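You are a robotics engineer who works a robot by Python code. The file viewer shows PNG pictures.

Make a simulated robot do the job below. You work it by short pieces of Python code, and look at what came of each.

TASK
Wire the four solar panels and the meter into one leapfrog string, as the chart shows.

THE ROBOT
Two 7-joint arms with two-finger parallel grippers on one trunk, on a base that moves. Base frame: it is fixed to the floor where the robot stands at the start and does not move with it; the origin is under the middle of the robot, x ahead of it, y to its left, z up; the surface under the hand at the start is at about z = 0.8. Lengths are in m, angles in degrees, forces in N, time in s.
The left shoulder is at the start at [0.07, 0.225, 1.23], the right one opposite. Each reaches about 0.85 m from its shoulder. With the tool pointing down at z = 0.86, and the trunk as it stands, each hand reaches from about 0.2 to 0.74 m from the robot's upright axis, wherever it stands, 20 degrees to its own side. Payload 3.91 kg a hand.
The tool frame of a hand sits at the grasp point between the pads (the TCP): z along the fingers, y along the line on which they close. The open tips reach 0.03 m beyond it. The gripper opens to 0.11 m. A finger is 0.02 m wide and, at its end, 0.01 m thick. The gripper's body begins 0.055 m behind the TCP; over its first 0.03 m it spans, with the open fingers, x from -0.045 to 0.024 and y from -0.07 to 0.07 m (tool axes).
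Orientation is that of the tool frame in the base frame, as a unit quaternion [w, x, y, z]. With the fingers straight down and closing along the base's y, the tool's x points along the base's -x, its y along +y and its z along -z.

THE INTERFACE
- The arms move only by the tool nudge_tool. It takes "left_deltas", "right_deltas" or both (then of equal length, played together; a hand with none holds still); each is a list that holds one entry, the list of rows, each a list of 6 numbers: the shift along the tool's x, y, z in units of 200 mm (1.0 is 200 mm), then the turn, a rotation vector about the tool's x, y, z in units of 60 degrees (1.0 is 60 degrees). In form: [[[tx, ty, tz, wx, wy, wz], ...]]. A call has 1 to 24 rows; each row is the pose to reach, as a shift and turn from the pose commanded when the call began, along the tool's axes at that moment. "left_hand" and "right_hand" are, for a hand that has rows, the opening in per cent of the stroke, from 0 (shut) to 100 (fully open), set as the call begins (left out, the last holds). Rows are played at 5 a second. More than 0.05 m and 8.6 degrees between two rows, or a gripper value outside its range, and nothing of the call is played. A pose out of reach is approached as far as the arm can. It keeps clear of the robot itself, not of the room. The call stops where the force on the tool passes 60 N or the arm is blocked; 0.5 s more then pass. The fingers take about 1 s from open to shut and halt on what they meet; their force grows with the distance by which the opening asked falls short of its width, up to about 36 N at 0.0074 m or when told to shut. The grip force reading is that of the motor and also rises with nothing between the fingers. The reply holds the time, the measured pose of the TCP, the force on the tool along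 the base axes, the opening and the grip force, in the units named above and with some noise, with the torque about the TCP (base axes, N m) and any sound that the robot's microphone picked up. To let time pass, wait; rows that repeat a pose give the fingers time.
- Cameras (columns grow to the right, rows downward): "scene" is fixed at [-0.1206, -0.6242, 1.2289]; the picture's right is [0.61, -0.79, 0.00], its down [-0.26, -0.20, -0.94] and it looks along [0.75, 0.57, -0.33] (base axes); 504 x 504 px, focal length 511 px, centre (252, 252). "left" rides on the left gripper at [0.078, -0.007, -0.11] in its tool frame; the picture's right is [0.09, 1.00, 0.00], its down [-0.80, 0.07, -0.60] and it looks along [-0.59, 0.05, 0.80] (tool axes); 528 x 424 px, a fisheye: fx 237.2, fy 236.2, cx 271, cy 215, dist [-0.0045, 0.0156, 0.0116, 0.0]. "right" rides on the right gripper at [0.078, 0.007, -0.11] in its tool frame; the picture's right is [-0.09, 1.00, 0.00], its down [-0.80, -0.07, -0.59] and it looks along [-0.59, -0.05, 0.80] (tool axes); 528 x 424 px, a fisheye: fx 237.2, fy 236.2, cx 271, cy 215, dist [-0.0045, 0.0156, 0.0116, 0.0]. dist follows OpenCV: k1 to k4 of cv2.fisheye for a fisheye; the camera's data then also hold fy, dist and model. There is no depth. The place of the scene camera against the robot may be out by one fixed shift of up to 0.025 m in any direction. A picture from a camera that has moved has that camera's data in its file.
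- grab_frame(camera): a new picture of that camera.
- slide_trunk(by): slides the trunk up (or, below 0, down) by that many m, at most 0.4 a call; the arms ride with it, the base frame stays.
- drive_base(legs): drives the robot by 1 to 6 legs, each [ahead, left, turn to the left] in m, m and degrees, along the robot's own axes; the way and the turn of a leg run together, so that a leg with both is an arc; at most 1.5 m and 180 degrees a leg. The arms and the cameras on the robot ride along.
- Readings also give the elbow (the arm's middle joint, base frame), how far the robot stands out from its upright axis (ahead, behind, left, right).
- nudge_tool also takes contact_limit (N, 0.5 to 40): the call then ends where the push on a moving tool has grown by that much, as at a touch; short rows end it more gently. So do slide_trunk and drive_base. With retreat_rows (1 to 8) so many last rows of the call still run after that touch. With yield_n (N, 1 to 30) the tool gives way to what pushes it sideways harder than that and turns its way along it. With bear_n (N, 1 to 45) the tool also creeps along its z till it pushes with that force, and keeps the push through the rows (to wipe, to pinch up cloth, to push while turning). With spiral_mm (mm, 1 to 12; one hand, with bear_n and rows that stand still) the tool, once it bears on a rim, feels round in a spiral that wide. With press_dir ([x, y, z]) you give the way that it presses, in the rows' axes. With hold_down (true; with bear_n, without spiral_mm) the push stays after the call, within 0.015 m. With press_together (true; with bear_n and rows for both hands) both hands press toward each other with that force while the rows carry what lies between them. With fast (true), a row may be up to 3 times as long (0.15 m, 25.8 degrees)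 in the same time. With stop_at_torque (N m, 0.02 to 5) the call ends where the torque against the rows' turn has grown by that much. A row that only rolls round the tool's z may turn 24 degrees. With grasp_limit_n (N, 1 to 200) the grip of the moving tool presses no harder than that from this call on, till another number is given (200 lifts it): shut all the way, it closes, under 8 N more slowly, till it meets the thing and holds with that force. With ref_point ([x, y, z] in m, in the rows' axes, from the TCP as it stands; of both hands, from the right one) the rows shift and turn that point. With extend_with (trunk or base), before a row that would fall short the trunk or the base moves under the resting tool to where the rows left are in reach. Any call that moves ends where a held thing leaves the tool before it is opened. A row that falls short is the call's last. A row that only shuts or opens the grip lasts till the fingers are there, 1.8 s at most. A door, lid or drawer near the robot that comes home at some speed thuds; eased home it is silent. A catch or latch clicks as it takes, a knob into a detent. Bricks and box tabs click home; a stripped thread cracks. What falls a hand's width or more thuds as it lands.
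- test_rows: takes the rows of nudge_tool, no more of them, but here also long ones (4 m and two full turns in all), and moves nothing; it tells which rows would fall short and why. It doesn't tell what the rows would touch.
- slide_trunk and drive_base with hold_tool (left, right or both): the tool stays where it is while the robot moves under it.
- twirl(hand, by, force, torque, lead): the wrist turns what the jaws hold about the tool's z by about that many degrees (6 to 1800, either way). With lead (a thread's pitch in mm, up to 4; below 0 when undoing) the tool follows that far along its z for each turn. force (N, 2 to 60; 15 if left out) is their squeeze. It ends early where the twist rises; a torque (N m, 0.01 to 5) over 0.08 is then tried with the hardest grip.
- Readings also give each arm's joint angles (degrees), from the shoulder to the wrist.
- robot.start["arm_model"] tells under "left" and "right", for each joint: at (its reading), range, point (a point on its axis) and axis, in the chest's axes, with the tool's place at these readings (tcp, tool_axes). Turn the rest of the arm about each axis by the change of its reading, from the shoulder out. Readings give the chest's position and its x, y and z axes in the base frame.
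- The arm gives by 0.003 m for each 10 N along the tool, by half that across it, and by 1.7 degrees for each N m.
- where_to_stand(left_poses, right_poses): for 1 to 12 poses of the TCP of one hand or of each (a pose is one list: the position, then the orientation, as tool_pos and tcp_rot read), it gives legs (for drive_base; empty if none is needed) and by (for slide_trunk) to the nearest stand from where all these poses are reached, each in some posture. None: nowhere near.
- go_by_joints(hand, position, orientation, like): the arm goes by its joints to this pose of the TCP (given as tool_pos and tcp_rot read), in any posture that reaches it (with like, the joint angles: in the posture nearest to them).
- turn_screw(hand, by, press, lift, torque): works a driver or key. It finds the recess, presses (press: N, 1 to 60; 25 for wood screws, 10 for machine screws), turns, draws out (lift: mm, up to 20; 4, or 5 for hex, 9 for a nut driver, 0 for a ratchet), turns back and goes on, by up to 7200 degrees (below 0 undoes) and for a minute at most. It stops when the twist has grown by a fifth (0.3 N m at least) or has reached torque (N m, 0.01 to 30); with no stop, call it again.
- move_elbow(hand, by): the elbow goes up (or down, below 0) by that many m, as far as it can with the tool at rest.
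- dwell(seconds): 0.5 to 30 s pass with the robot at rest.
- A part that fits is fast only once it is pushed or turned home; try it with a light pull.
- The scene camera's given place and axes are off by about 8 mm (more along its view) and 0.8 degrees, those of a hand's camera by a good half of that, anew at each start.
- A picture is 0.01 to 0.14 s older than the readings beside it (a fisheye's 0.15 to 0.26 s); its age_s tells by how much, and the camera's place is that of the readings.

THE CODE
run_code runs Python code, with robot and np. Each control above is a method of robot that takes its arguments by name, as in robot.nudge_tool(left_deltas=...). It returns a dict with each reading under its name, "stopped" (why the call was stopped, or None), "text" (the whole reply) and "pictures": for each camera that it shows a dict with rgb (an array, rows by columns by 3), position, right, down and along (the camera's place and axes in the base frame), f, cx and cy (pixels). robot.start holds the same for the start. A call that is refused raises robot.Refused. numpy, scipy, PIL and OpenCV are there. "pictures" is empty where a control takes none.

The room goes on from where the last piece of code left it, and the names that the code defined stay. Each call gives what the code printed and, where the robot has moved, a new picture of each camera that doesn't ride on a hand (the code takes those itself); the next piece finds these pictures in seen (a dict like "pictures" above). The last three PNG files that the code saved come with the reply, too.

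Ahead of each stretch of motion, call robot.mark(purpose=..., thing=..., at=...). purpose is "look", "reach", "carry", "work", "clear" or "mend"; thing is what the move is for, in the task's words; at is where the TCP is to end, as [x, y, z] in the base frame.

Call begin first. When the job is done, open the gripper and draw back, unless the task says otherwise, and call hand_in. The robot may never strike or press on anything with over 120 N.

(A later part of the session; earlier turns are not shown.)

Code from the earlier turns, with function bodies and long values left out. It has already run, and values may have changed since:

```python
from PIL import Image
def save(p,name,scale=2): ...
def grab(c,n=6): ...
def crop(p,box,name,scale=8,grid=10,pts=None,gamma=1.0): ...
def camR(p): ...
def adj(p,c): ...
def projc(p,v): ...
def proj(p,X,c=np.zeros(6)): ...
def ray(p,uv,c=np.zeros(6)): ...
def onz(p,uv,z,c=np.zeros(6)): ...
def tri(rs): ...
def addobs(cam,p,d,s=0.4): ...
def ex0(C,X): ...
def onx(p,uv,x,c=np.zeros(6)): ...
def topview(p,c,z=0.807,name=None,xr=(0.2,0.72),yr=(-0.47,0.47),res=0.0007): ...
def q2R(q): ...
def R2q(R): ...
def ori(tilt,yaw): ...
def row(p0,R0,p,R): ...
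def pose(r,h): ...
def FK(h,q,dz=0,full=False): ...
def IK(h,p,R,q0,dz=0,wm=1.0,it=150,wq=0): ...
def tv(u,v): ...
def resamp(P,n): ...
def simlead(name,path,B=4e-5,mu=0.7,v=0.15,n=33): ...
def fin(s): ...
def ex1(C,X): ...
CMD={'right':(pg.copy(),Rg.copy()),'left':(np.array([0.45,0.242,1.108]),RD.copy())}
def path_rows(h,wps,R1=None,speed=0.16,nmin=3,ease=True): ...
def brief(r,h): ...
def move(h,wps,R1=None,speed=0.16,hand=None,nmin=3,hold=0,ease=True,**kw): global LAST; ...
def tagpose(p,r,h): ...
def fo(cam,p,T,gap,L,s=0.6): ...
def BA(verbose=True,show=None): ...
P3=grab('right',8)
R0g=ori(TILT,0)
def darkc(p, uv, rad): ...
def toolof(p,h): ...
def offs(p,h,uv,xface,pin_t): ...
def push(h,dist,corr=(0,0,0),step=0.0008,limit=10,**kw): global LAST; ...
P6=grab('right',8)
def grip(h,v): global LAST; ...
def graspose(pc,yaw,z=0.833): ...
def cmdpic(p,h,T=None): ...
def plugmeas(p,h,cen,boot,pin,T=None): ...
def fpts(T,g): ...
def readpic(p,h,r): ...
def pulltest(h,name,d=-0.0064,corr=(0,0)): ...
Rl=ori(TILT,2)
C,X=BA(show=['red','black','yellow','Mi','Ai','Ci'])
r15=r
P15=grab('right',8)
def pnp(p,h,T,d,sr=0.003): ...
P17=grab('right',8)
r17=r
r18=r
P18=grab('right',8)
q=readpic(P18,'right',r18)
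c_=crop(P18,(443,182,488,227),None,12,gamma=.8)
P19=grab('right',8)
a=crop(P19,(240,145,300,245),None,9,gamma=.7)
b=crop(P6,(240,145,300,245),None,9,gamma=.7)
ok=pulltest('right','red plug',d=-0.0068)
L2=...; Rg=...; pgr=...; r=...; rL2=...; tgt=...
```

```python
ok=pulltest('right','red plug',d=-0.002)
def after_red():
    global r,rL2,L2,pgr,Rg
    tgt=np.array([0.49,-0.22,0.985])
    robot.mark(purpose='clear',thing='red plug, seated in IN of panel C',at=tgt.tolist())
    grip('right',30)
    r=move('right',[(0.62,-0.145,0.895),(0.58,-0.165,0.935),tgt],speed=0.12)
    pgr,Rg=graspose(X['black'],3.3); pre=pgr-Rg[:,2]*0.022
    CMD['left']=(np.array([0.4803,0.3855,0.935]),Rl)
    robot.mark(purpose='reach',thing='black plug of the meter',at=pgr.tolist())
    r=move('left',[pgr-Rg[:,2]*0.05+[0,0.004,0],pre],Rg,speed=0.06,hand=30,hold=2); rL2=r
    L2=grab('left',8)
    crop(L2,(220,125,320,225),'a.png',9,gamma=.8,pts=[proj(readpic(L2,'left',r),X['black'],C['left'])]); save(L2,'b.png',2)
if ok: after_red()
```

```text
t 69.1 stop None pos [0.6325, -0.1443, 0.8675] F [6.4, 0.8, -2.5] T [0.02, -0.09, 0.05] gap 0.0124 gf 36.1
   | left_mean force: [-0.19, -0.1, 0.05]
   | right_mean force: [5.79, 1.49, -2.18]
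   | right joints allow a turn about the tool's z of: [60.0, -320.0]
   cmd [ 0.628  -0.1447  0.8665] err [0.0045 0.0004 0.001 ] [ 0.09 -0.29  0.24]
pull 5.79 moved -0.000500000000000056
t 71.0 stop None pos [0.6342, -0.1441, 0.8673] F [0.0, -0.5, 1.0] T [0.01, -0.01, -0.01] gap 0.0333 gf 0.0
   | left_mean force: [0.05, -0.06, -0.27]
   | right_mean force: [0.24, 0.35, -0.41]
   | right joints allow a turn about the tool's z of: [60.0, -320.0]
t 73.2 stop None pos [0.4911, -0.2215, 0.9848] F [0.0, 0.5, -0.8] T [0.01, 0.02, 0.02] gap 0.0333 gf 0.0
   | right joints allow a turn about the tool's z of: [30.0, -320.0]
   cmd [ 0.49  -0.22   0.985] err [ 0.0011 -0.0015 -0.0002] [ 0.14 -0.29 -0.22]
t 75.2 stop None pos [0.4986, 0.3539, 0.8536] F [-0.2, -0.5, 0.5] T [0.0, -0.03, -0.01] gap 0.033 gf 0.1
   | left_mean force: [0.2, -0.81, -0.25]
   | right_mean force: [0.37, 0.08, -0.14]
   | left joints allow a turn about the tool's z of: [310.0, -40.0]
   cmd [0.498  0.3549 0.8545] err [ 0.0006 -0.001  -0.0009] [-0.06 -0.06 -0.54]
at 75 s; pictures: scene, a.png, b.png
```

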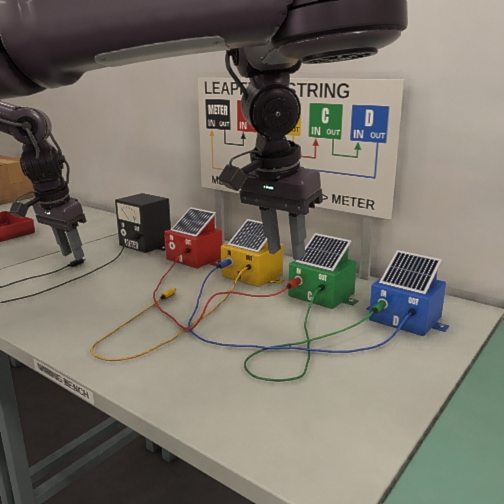

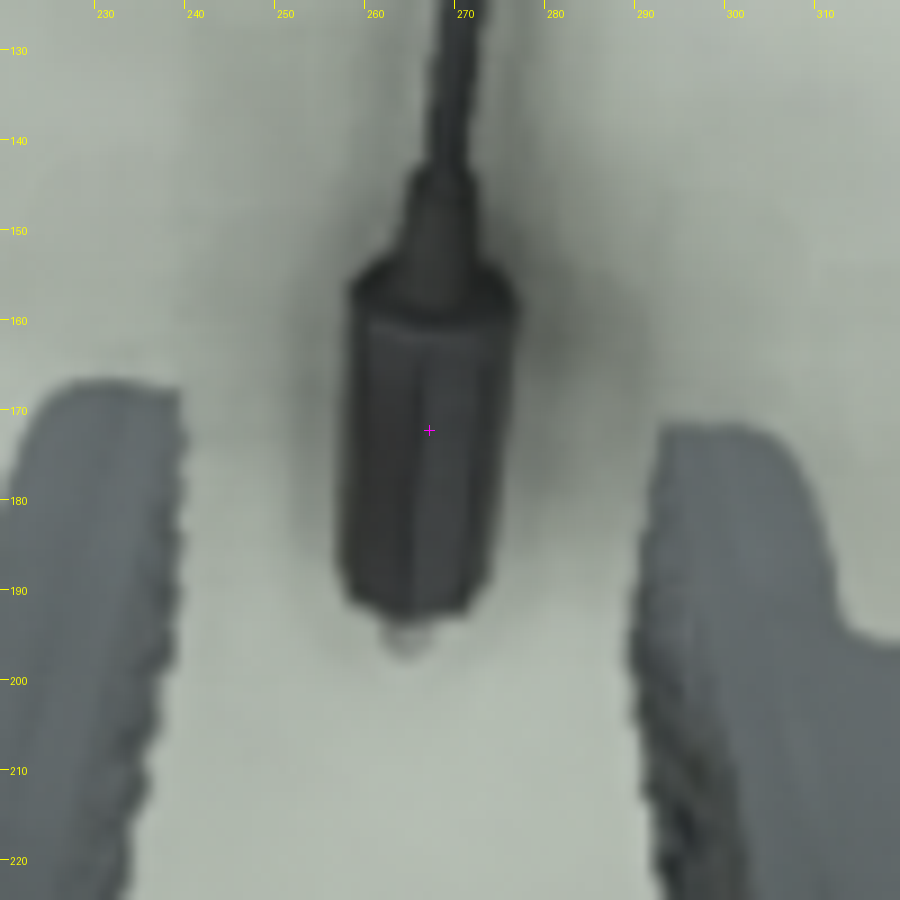

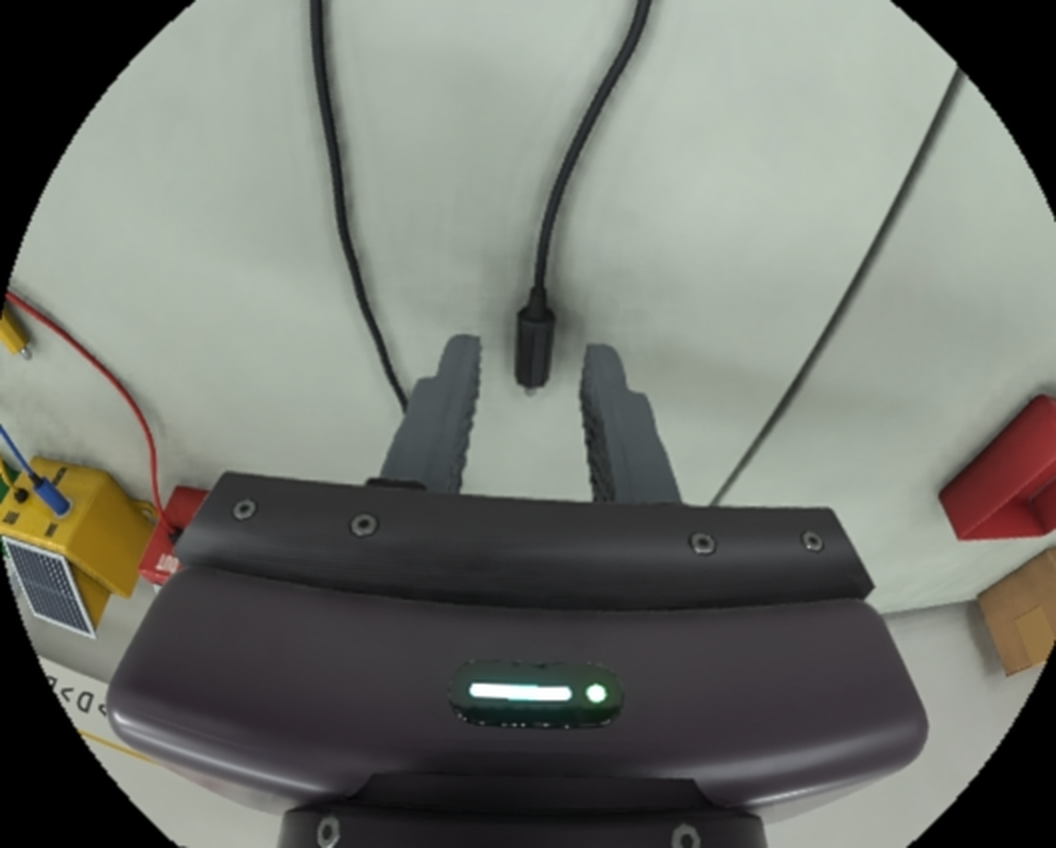

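```python
fo('left',L2,toolof(L2,'left'),.033,[(1,-1,(239.8,167.6)),(1,1,(293.0,171.7))])
C,X=BA(show=['black','Ai','Mi'])
pc,yaw=plugmeas(L2,'left',(266.4,172.8),(268.9,143.2),(264.7,195.5),pose(rL2,'left'))
pgr,Rg=graspose(pc-[0.0008,0,0],yaw); print(pgr)
r=move('left',[pgr],Rg,speed=0.03,contact_limit=4)
if r['stopped'] is None: r=grip('left',0)
rL3=r; L3=grab('left',8)
a=crop(L3,(235,145,295,235),None,10,gamma=.7);b=crop(P3,(240,145,300,235),None,10,gamma=.8)
Image.fromarray(np.hstack([np.array(a),np.array(b)])).save('a.png')
```

```text
cost 24.080470419820276 215 F [-0.0002  0.001  -0.0001] [0.0001 0.0002 0.0009]
scene [-0.0006  0.0092  0.0119 -0.0024  0.0024  0.0036] [0.0028 0.0036 0.0024 0.0037 0.0029 0.0026]
left [0.0033 0.0016 0.0031 0.0055 0.0026 0.0036] [0.0004 0.0008 0.0011 0.0029 0.0021 0.0016]
right [ 0.0027 -0.0004  0.009  -0.0008 -0.0026  0.0029] [0.0003 0.0007 0.001  0.0023 0.0015 0.0014]
black [0.5097 0.3556 0.8071] [0.0009 0.0007 0.0012] [[-0.0, 0.0], [0.2, 0.2], [0.1, 0.1], [-0.3, -0.2]]
Ai [0.6548 0.1958 0.8396] [0.001  0.0008 0.0012] [[0.0, -0.0], [-0.0, -0.0], [0.1, 0.1], [-0.0, 0.0]]
Mi [0.6554 0.3664 0.8397] [0.0012 0.0007 0.0012] [[0.2, -0.1], [0.1, 0.2], [0.2, 0.2], [-0.1, -0.4]]
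centre [0.5095 0.355  0.8078] boot [0.4842 0.3535 0.8078] pin [0.5326 0.3565 0.8078] len 0.04842679813000184 yaw 3.5139636619512813
[0.502  0.3546 0.833 ]
t 76.6 stop None pos [0.5014, 0.3533, 0.8325] F [0.5, -0.5, 0.2] T [0.01, -0.03, -0.03] gap 0.033 gf 0.0
   | left joints allow a turn about the tool's z of: [310.0, -40.0]
   cmd [0.502  0.3546 0.833 ] err [-0.0006 -0.0013 -0.0005] [-0.01 -0.17 -0.06]
t 77.4 stop None pos [0.5016, 0.3531, 0.8337] F [0.4, 0.0, 0.0] T [0.03, 0.01, 0.02] gap 0.0125 gf 36.1
   | left_mean force: [-0.04, -0.09, 0.19]
   | right_mean force: [-0.17, 0.11, -0.08]
   | left joints allow a turn about the tool's z of: [310.0, -40.0]
at 77 s; pictures: scene, a.png
```

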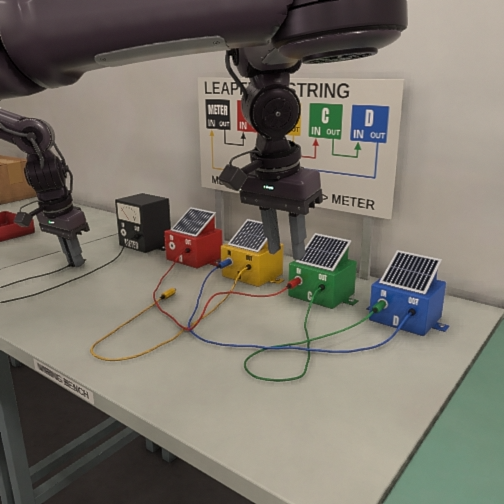

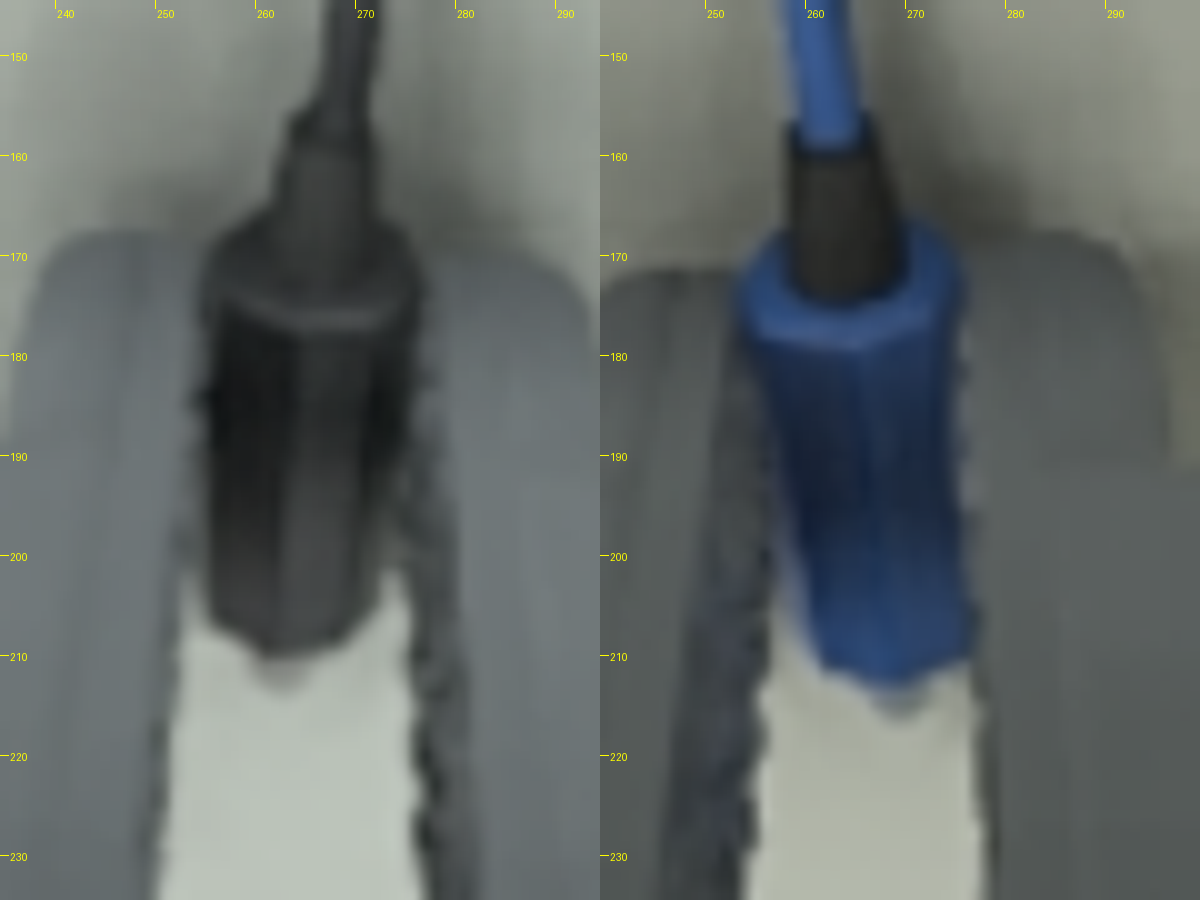

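```python
CMD['left']=(CMD['left'][0]+[0,-0.001,0],CMD['left'][1])
pend=np.array([0.619,0.1960,0.8665])
wps=[(0.508,0.347,0.857),(0.535,0.285,0.874),(0.572,0.21,0.869),(0.595,0.196,0.8665),pend]
rows,_,_=path_rows('left',wps,R0g,0.09); tr=robot.test_rows(left_deltas=[rows])['text']; print(len(rows),tr)
def showins(p,h,r,n,others):
    q=readpic(p,h,r); us=[proj(q,X[m],C[h]) for m in others]; u=proj(q,X[n],C[h]); print(n,u,others,us,'cam-derived',toolof(p,h)[0])
    ims=[crop(p,(int(v[0])-22,int(v[1])-22,int(v[0])+23,int(v[1])+23),None,12,gamma=.7,pts=[v]) for v in [us[0],u]+us[1:]]
    Image.fromarray(np.hstack([np.array(a) for a in ims])).save('a.png')
if tr.startswith('every'):
    robot.mark(purpose='carry',thing='black plug of the meter to IN of panel A',at=pend.tolist())
    r=move('left',wps,R0g,speed=0.09,hold=2); rL4=r
    L4=grab('left',8); showins(L4,'left',r,'Ai',['Bi','Mi']); save(L4,'b.png',2)
```

```text
13 every row is in reach
t 81.2 stop None pos [0.6169, 0.196, 0.8656] F [-0.5, -0.1, -0.4] T [-0.02, 0.0, 0.02] gap 0.0125 gf 36.1
   | left_mean force: [0.07, -0.06, -0.17]
   | right_mean force: [0.03, -0.14, -0.14]
   | left joints allow a turn about the tool's z of: [330.0, -50.0]
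   cmd [0.619  0.196  0.8665] err [-0.0021  0.     -0.0009] [ 0.14  0.29 -0.22]
Ai [262.0469 217.6134] ['Bi', 'Mi'] [array([ 77.34  , 204.6756]), array([441.6147, 229.0812])] cam-derived [0.6175 0.197  0.8673]
at 81 s; pictures: scene, a.png, b.png
```

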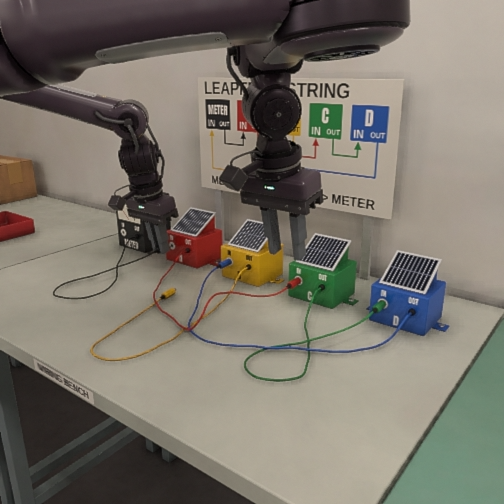

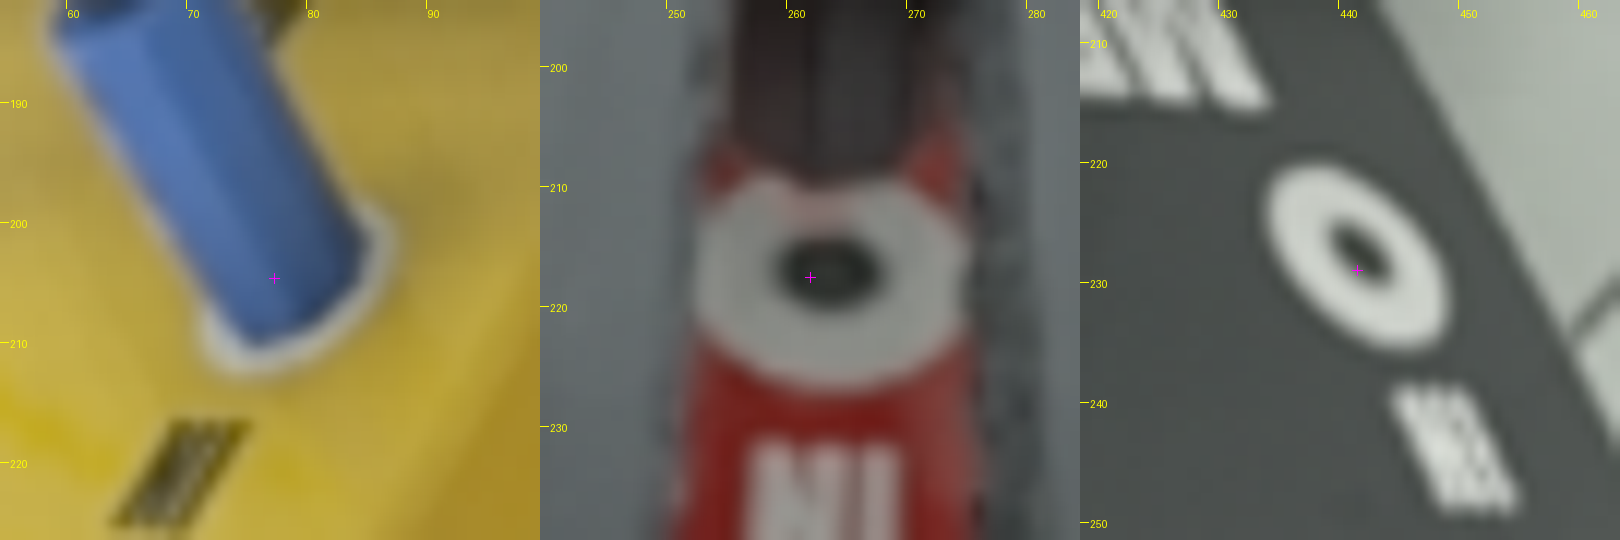

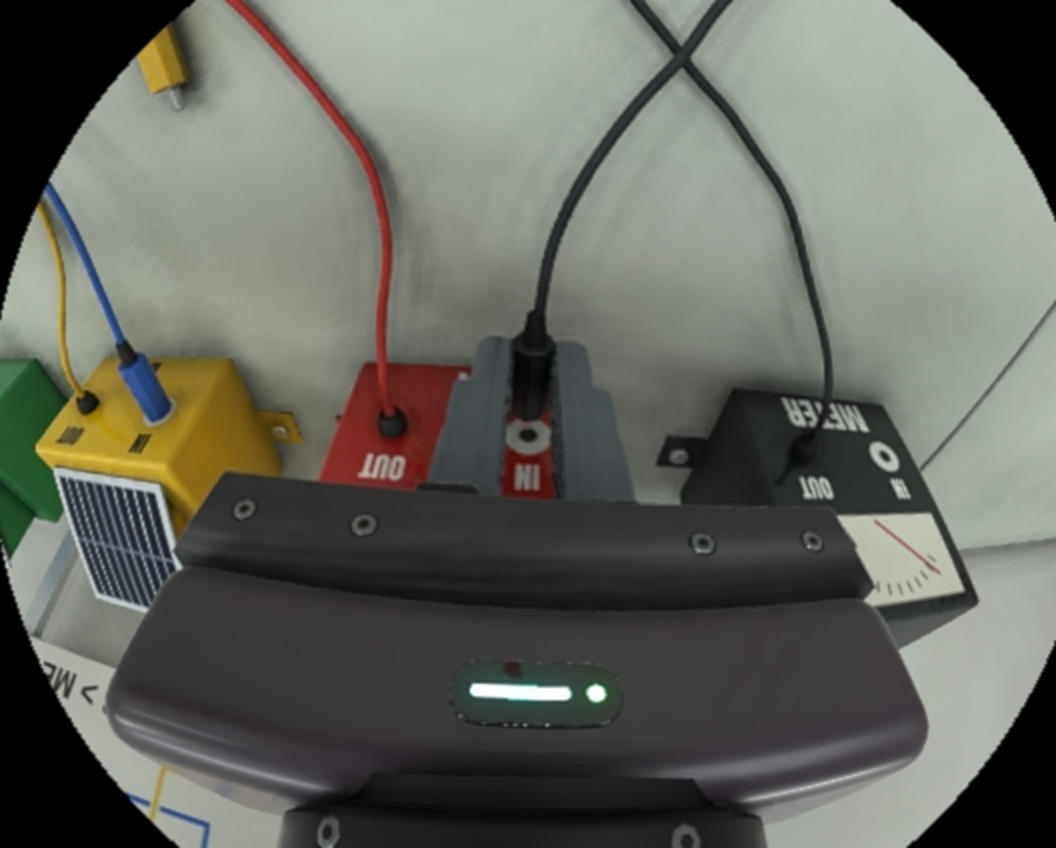

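```python
dd=dict(Ai=(263.7,217.2,.3),Bi=(79.3,205.7,.5),Mi=tuple(darkc(L4,(441.9,227.7),4.8))+(.3,))
tp=pnp(L4,'left',pose(rL4,'left'),dd)
print('right, red aligned:'); pnp(P18,'right',pose(r18,'right'),dict(Ci=(269.5,214.0,.3),Di=(89.0,227.1,.4),Bi=(463.4,200.9,.5)))
# plug in the left hand, from the grasp picture
for rr in (rL3,):
    q=readpic(L3,'left',rr); T=pose(rr,'left')
    for nm,uv,dz in [('rear',(265.8,171.0),0),('fronttop',(262.7,210.5),.0070),('pin',(262.5,211.3),0)]:
        W=onz(q,uv,0.8072+dz,C['left']); t=T[1].T@(W-T[0]); print(nm,W,t,'now at',tp+R0g@t)
q=readpic(P15,'right',r15); T=pose(r15,'right')
for nm,uv,dz in [('rear',(264.3,170.7),0),('fronttop',(269.2,212.0),.0070),('pin',(269.9,212.6),0)]:
    W=onz(q,uv,0.8072+dz,C['right']); t=T[1].T@(W-T[0]); print('red',nm,W,t,R0g@t)
print(X['Ai'],X['Ci'])
```

```text
tool [0.6164 0.1948 0.8666] rot [ 0.18 -0.   -0.27] sd [0.0003 0.0003 0.0003] res [ 0.2 -0.1 -0.3 -0.7 -0.2  0.6]
right, red aligned:
tool [ 0.6206 -0.144   0.8674] rot [-0.09 -0.   -0.  ] sd [0.0004 0.0003 0.0003] res [ 0.2  0.5 -0.2 -0.3 -0.2 -0.7]
rear [0.4961 0.3523 0.8072] [ 0.011  -0.0005  0.0247] now at [0.6108 0.1944 0.8401]
fronttop [0.5249 0.3542 0.8142] [-0.0187 -0.0003  0.024 ] now at [0.6397 0.1945 0.847 ]
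pin [0.5334 0.3549 0.8072] [-0.0256 -0.0002  0.0326] now at [0.6482 0.1947 0.84  ]
red rear [0.4527 0.1845 0.8072] [0.012  0.     0.0244] [-0.0067  0.     -0.0263]
red fronttop [0.4816 0.1838 0.8142] [-0.0177  0.0001  0.0234] [ 0.0222  0.0001 -0.0192]
red pin [0.4899 0.1834 0.8072] [-0.0244 -0.0001  0.032 ] [ 0.0305 -0.0001 -0.0262]
[0.6548 0.1958 0.8396] [ 0.6545 -0.1444  0.8396]
at 81 s; pictures: none, as the robot has not moved
```

```python
robot.mark(purpose='work',thing='black plug into IN of panel A',at=[0.632,0.197,0.8665])
r=push('left',0.017,(0,0.001,0.0002),step=0.001,limit=14)
L5=grab('left',8)
a=crop(L5,(235,145,295,245),None,9,gamma=.7);b=crop(P6,(240,145,300,245),None,9,gamma=.7)
Image.fromarray(np.hstack([np.array(a),np.array(b)])).save('a.png')
```

```text
t 85.1 stop None pos [0.631, 0.1965, 0.8677] F [-9.2, -2.0, 1.5] T [-0.06, 0.18, -0.02] gap 0.0125 gf 35.7
   | left joints allow a turn about the tool's z of: [330.0, -230.0]
   | heard: snap
  aim [0.636  0.197  0.8667]
at 85 s; pictures: scene, a.png
```

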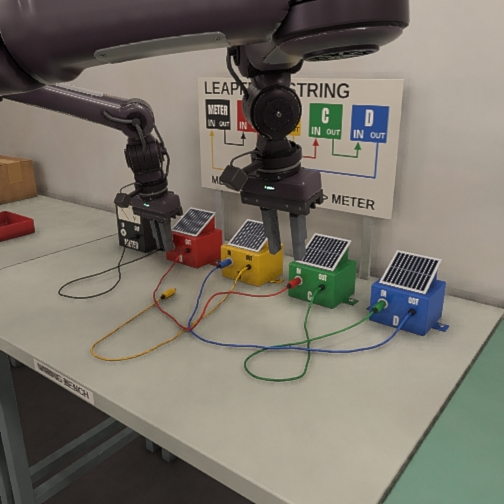

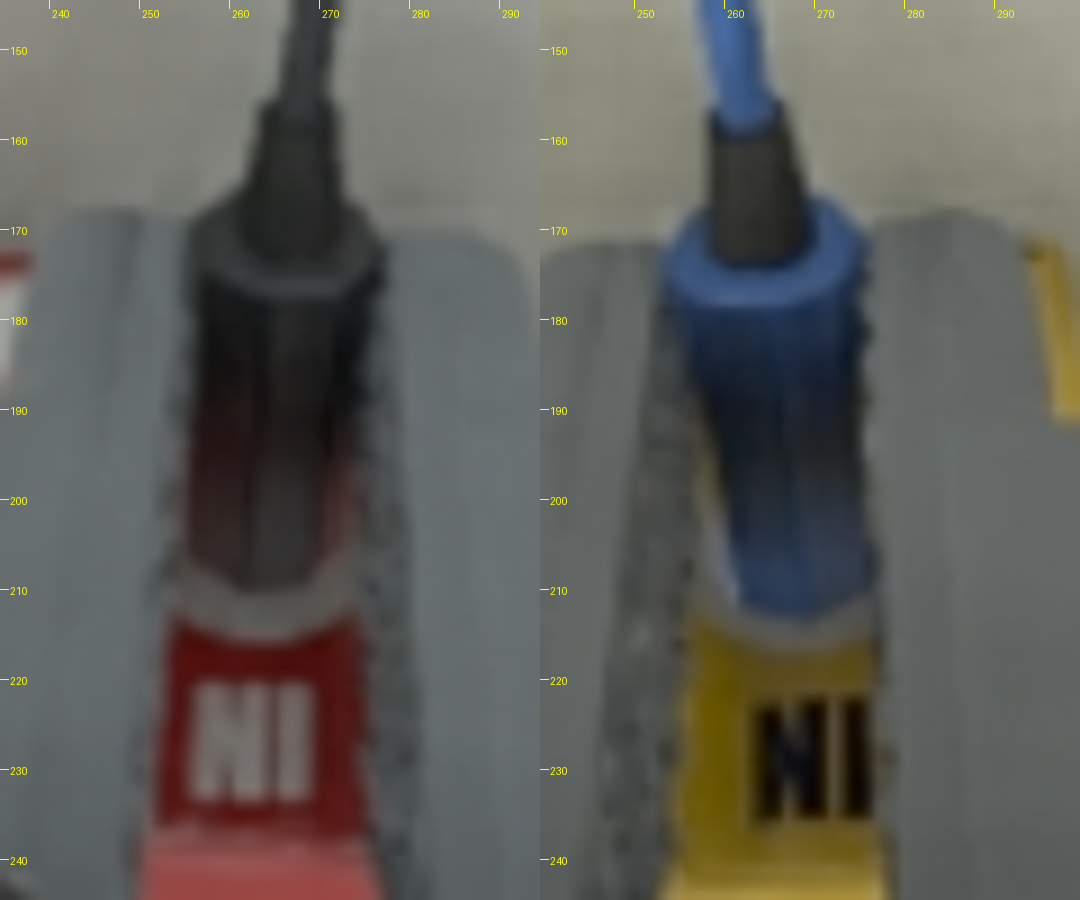

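```python
r=move('left',[CMD['left'][0]+[0.002,-0.0003,0.0002]],speed=0.01,nmin=2,hold=2)
L6=grab('left',8)
a=crop(L6,(235,145,295,245),None,9,gamma=.7);b=crop(L5,(235,145,295,245),None,9,gamma=.7)
Image.fromarray(np.hstack([np.array(a),np.array(b)])).save('a.png')
```

```text
t 85.9 stop None pos [0.6328, 0.1966, 0.8671] F [-9.0, -1.8, 1.0] T [0.0, 0.18, -0.06] gap 0.0125 gf 36.2
   | left_mean force: [-9.39, -1.53, 0.99]
   | right_mean force: [-0.67, -0.14, -0.28]
   | left joints allow a turn about the tool's z of: [330.0, -230.0]
   cmd [0.638  0.1967 0.8669] err [-0.0052 -0.0001  0.0002] [ 0.15  0.75 -0.33]
at 86 s; pictures: scene, a.png
```

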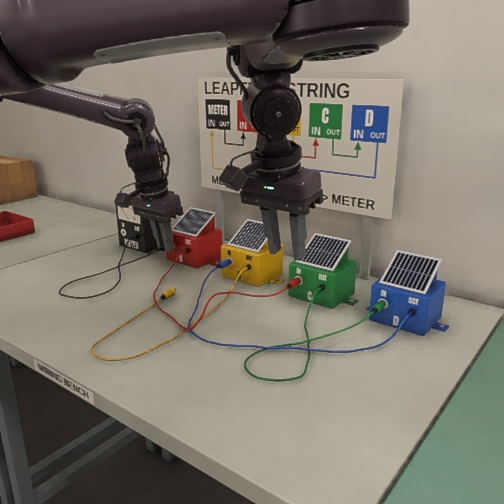

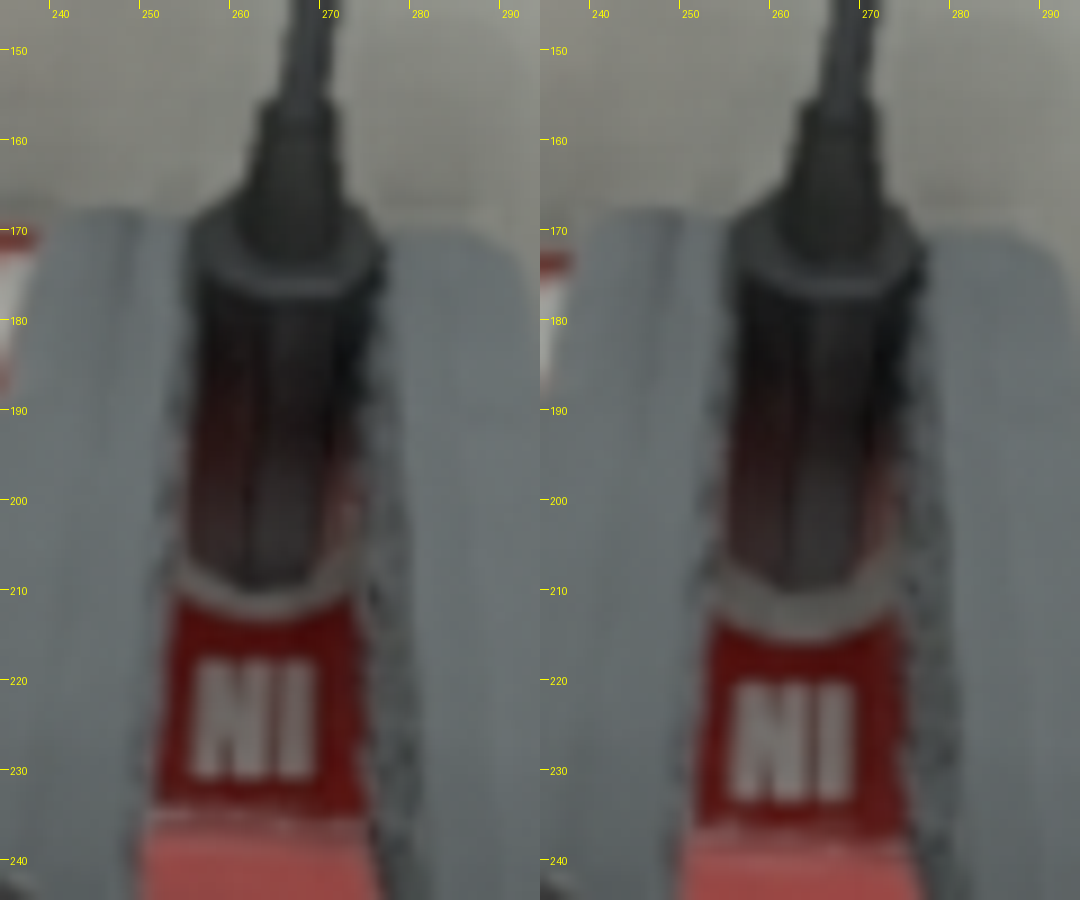

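```python
ok=pulltest('left','black plug',d=-0.0072)
L7=grab('left',8); P20=grab('right',8); S20=grab('scene',8)
a=crop(L7,(235,185,295,245),None,9,gamma=.7);b=crop(L6,(235,185,295,245),None,9,gamma=.7)
Image.fromarray(np.hstack([np.array(a),np.array(b)])).save('a.png')
topview(S20,C['scene'],z=0.803,name='b.png',xr=(0.25,0.7),yr=(-0.2,0.45),res=0.0006); save(P20,'c.png',2)
```

```text
t 87.2 stop None pos [0.6324, 0.1966, 0.8667] F [3.6, -1.2, -1.4] T [-0.03, -0.06, -0.03] gap 0.0125 gf 36.1
   | left_mean force: [3.67, -0.94, -1.33]
   | right_mean force: [0.17, -0.35, -0.04]
   | left joints allow a turn about the tool's z of: [330.0, -50.0]
   cmd [0.6308 0.1967 0.8669] err [ 0.0016 -0.0001 -0.0002] [-0.09  0.07 -0.24]
pull 3.67 moved -0.00040000000000006697
at 87 s; pictures: scene, a.png, b.png, c.png
```

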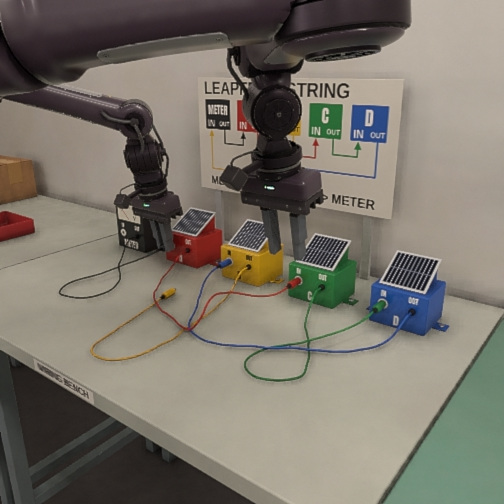

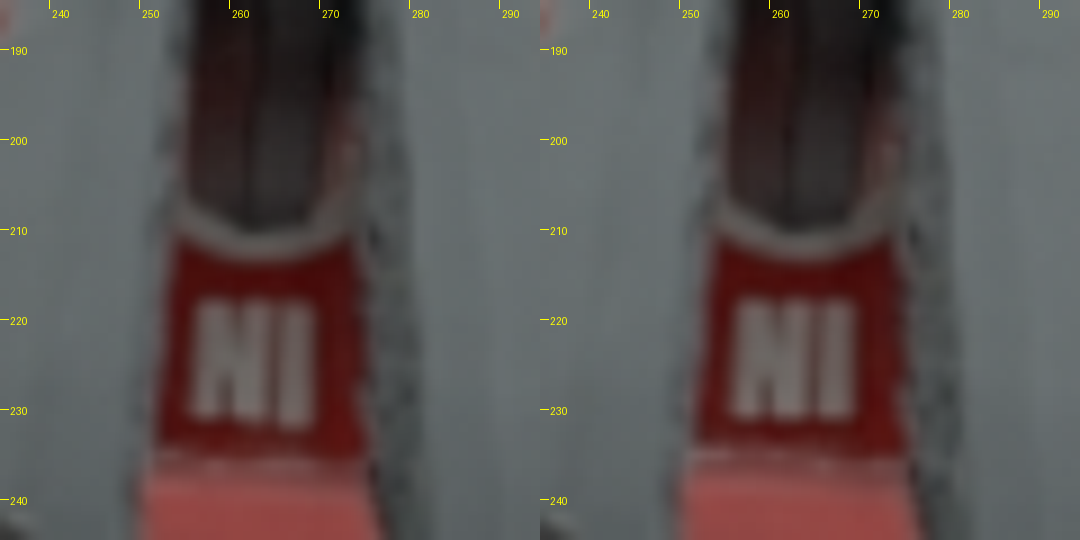

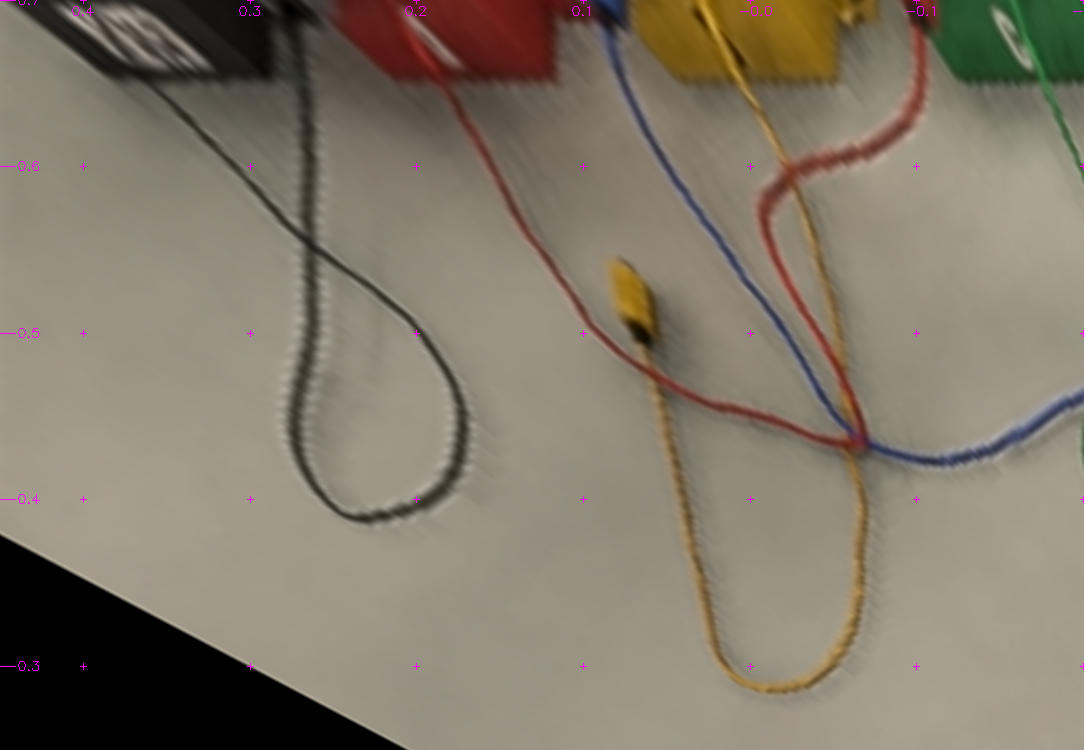

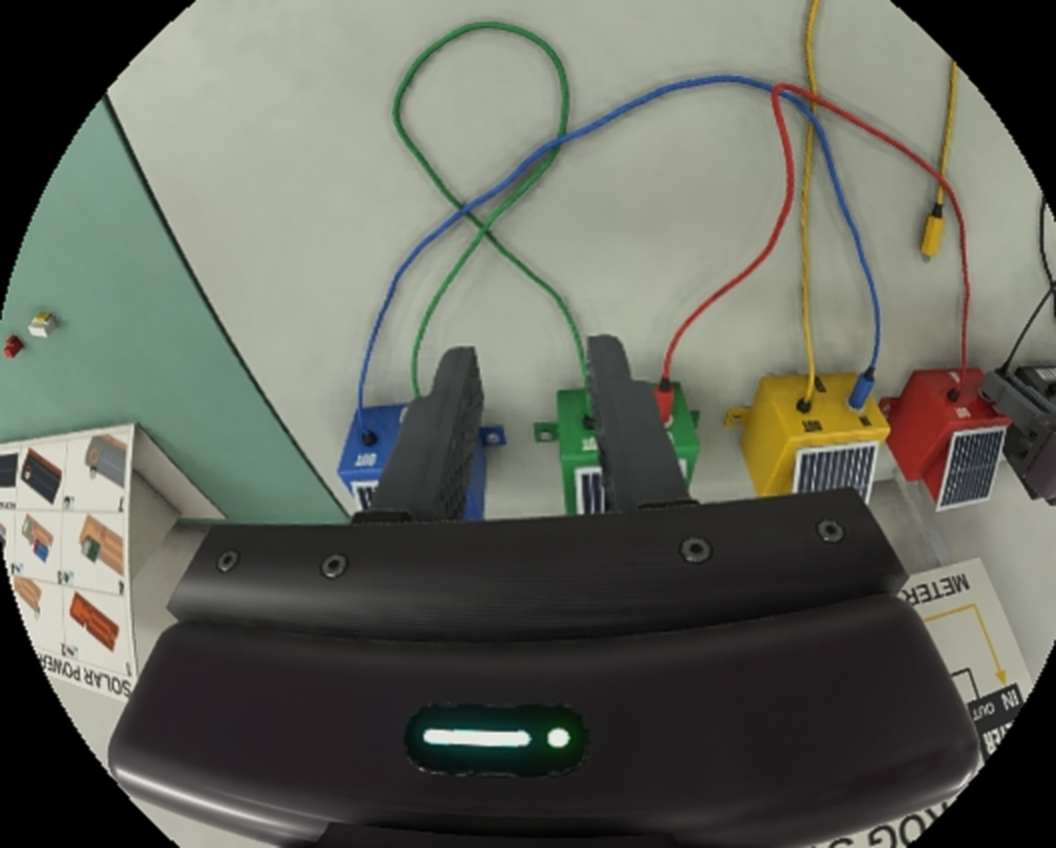

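```python
pgr,Rg=graspose(X['yellow'],6.4); pre=pgr-Rg[:,2]*0.022
wl=[(0.620,0.195,0.895),(0.565,0.125,0.905),pgr-Rg[:,2]*0.048+[0.002,0.004,0],pre]
rows,_,_=path_rows('left',wl+[pgr],Rg,0.12); tr=robot.test_rows(left_deltas=[rows])['text']; print(tr)
if tr.startswith('every'):
    robot.mark(purpose='clear',thing='black plug, seated in IN of panel A',at=[0.62,0.195,0.895])
    grip('left',24)
    robot.mark(purpose='reach',thing='yellow plug of panel B',at=pgr.tolist())
    r=move('left',wl,Rg,speed=0.11,hold=2); rL8=r
    L8=grab('left',8)
    crop(L8,(215,105,335,225),'a.png',8,gamma=.8,pts=[proj(readpic(L8,'left',r),X['yellow'],C['left'])]); save(L8,'b.png',2)
```

```text
every row is in reach
t 88.8 stop None pos [0.6325, 0.1961, 0.8668] F [0.1, -0.6, 0.3] T [-0.01, 0.04, 0.02] gap 0.0268 gf 0.0
   | left_mean force: [0.87, -0.3, -0.21]
   | right_mean force: [0.17, -0.07, -0.15]
   | left joints allow a turn about the tool's z of: [330.0, -50.0]
t 91.7 stop None pos [0.5016, 0.0634, 0.8531] F [0.0, -0.5, 0.1] T [-0.05, -0.01, 0.0] gap 0.0268 gf 0.1
   | left_mean force: [0.45, -0.08, 0.02]
   | right_mean force: [0.12, 0.16, 0.18]
   | left joints allow a turn about the tool's z of: [360.0, -10.0]
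   cmd [0.5022 0.0631 0.8545] err [-0.0006  0.0003 -0.0014] [ 0.26  0.06 -0.15]
at 92 s; pictures: scene, a.png, b.png
```

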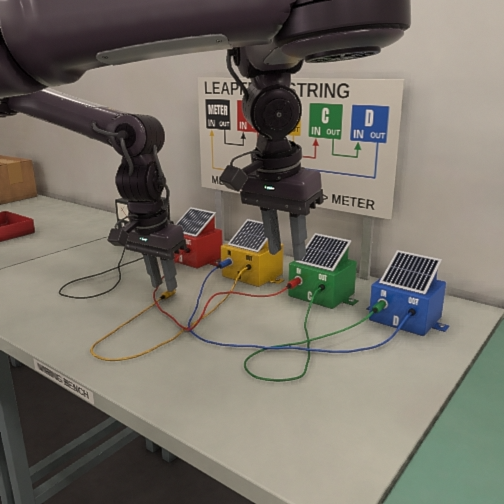

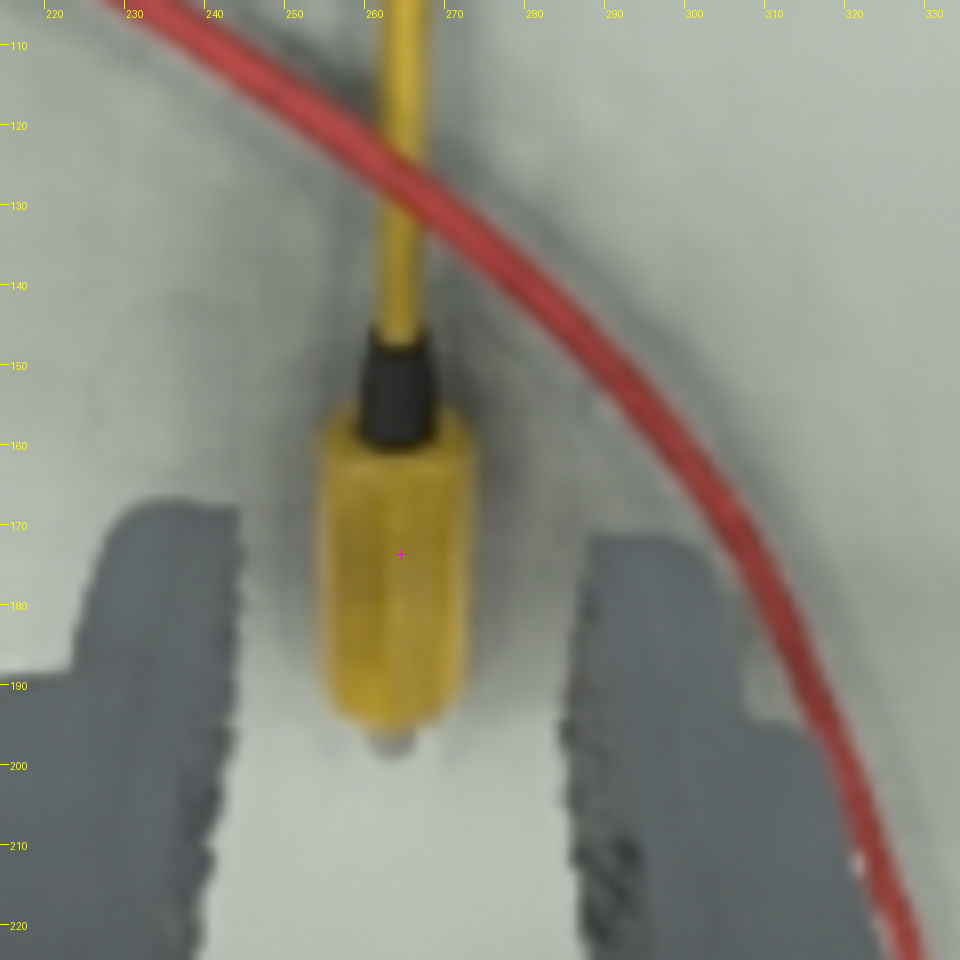

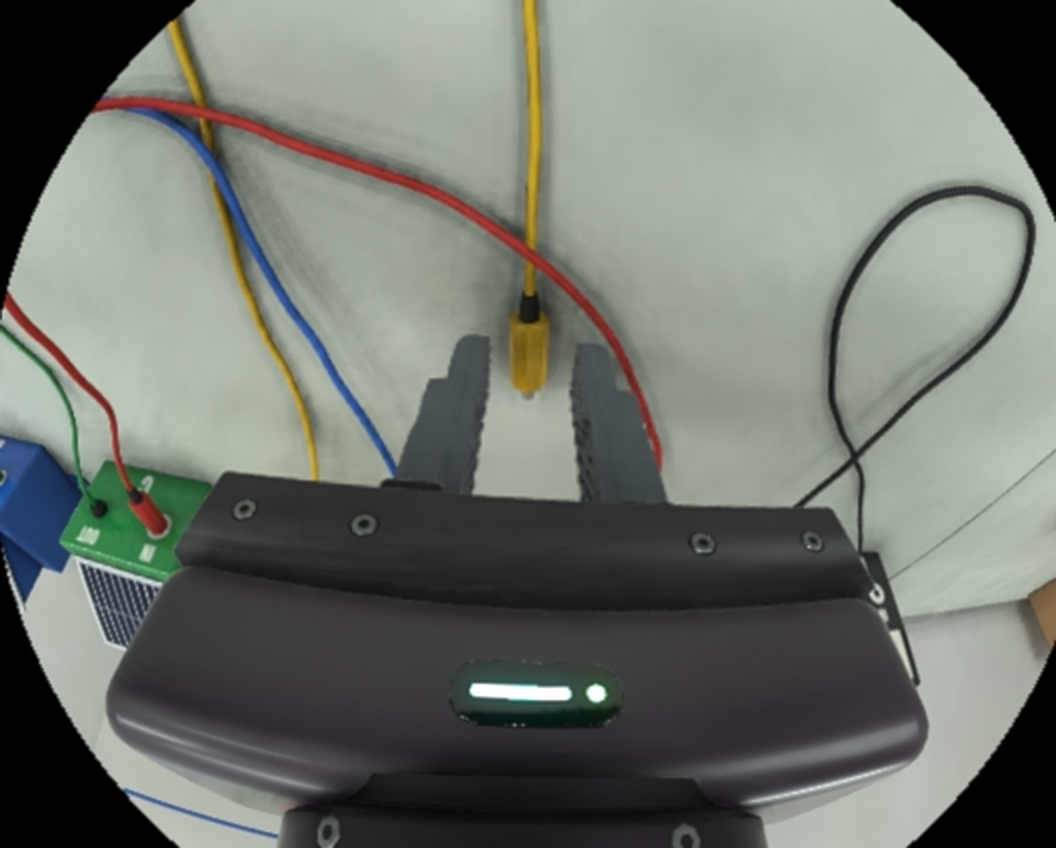

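```python
pc,yaw=plugmeas(L8,'left',(263.8,174.8),(264.4,146.0),(263.5,197.2),pose(rL8,'left'))
pgr,Rg=graspose(pc-[0.0005,0,0],yaw); print(pgr)
q=readpic(L8,'left',rL8)
for uv in [(285,144.5),(300,163),(307,174),(313,186),(321,207)]:
    W=onz(q,uv,0.805,C['left']); print('red lead in grasp tool frame',Rg.T@(W-pgr))
r=move('left',[pgr],Rg,speed=0.03,contact_limit=4)
if r['stopped'] is None: r=grip('left',0)
rL9=r; L9=grab('left',8)
a=crop(L9,(225,125,335,235),None,8,gamma=.8);b=crop(L3,(235,125,295,235),None,8,gamma=.7)
Image.fromarray(np.hstack([np.array(a),np.array(b)])).save('a.png')
```

```text
centre [0.5142 0.0638 0.8078] boot [0.4897 0.0598 0.8078] pin [0.5368 0.0676 0.8078] len 0.047759842574333244 yaw 9.377234050243842
[0.507  0.0627 0.833 ]
red lead in grasp tool frame [0.0231 0.0138 0.0237]
red lead in grasp tool frame [0.0084 0.0256 0.0268]
red lead in grasp tool frame [-0.0012  0.032   0.0289]
red lead in grasp tool frame [-0.0126  0.0384  0.0313]
red lead in grasp tool frame [-0.0355  0.0492  0.0362]
t 93.4 stop stopped in row 4 (left hand): the force on the tool changed by as much as was asked; the commanded pose now lies on the row's line, as far along as the tool got pos [0.5048, 0.0629, 0.834] F [0.1, 0.1, 0.9] T [0.04, 0.0, 0.02] gap 0.0268 gf 0.0
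   | left joints allow a turn about the tool's z of: [360.0, -10.0]
   | stopped in row 4 (left hand): the force on the tool changed by as much as was asked; the commanded pose now lies on the row's line, as far along as the tool got
   cmd [0.507  0.0627 0.833 ] err [-0.0022  0.0002  0.001 ] [ 0.2   0.16 -0.48]
at 93 s; pictures: scene, a.png
```

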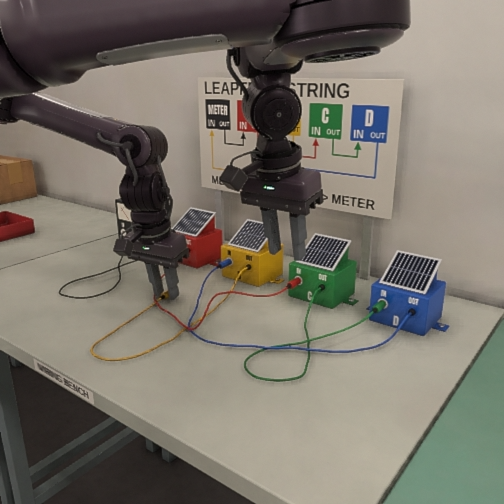

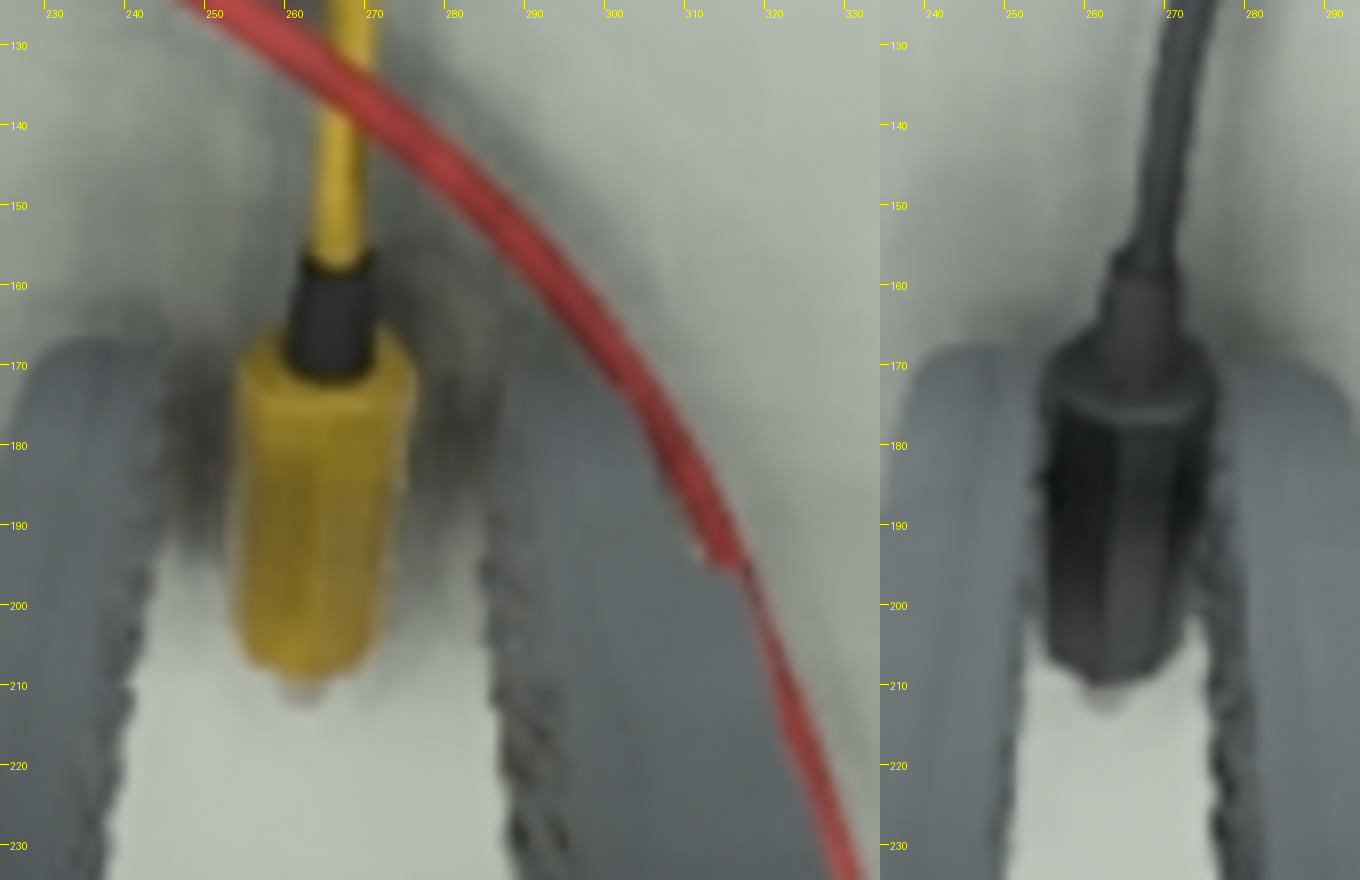

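```python
r=grip('left',0)
rL9=r; L9=grab('left',8)
a=crop(L9,(225,125,335,235),None,8,gamma=.8);b=crop(L3,(235,125,295,235),None,8,gamma=.7)
Image.fromarray(np.hstack([np.array(a),np.array(b)])).save('a.png')
```

```text
t 94.3 stop None pos [0.5049, 0.0625, 0.834] F [-0.1, 0.3, 0.1] T [0.0, 0.01, 0.01] gap 0.0125 gf 36.1
   | left_mean force: [-0.41, 0.58, 1.16]
   | right_mean force: [-0.01, -0.2, 0.02]
   | left joints allow a turn about the tool's z of: [360.0, -10.0]
at 94 s; pictures: scene, a.png
```

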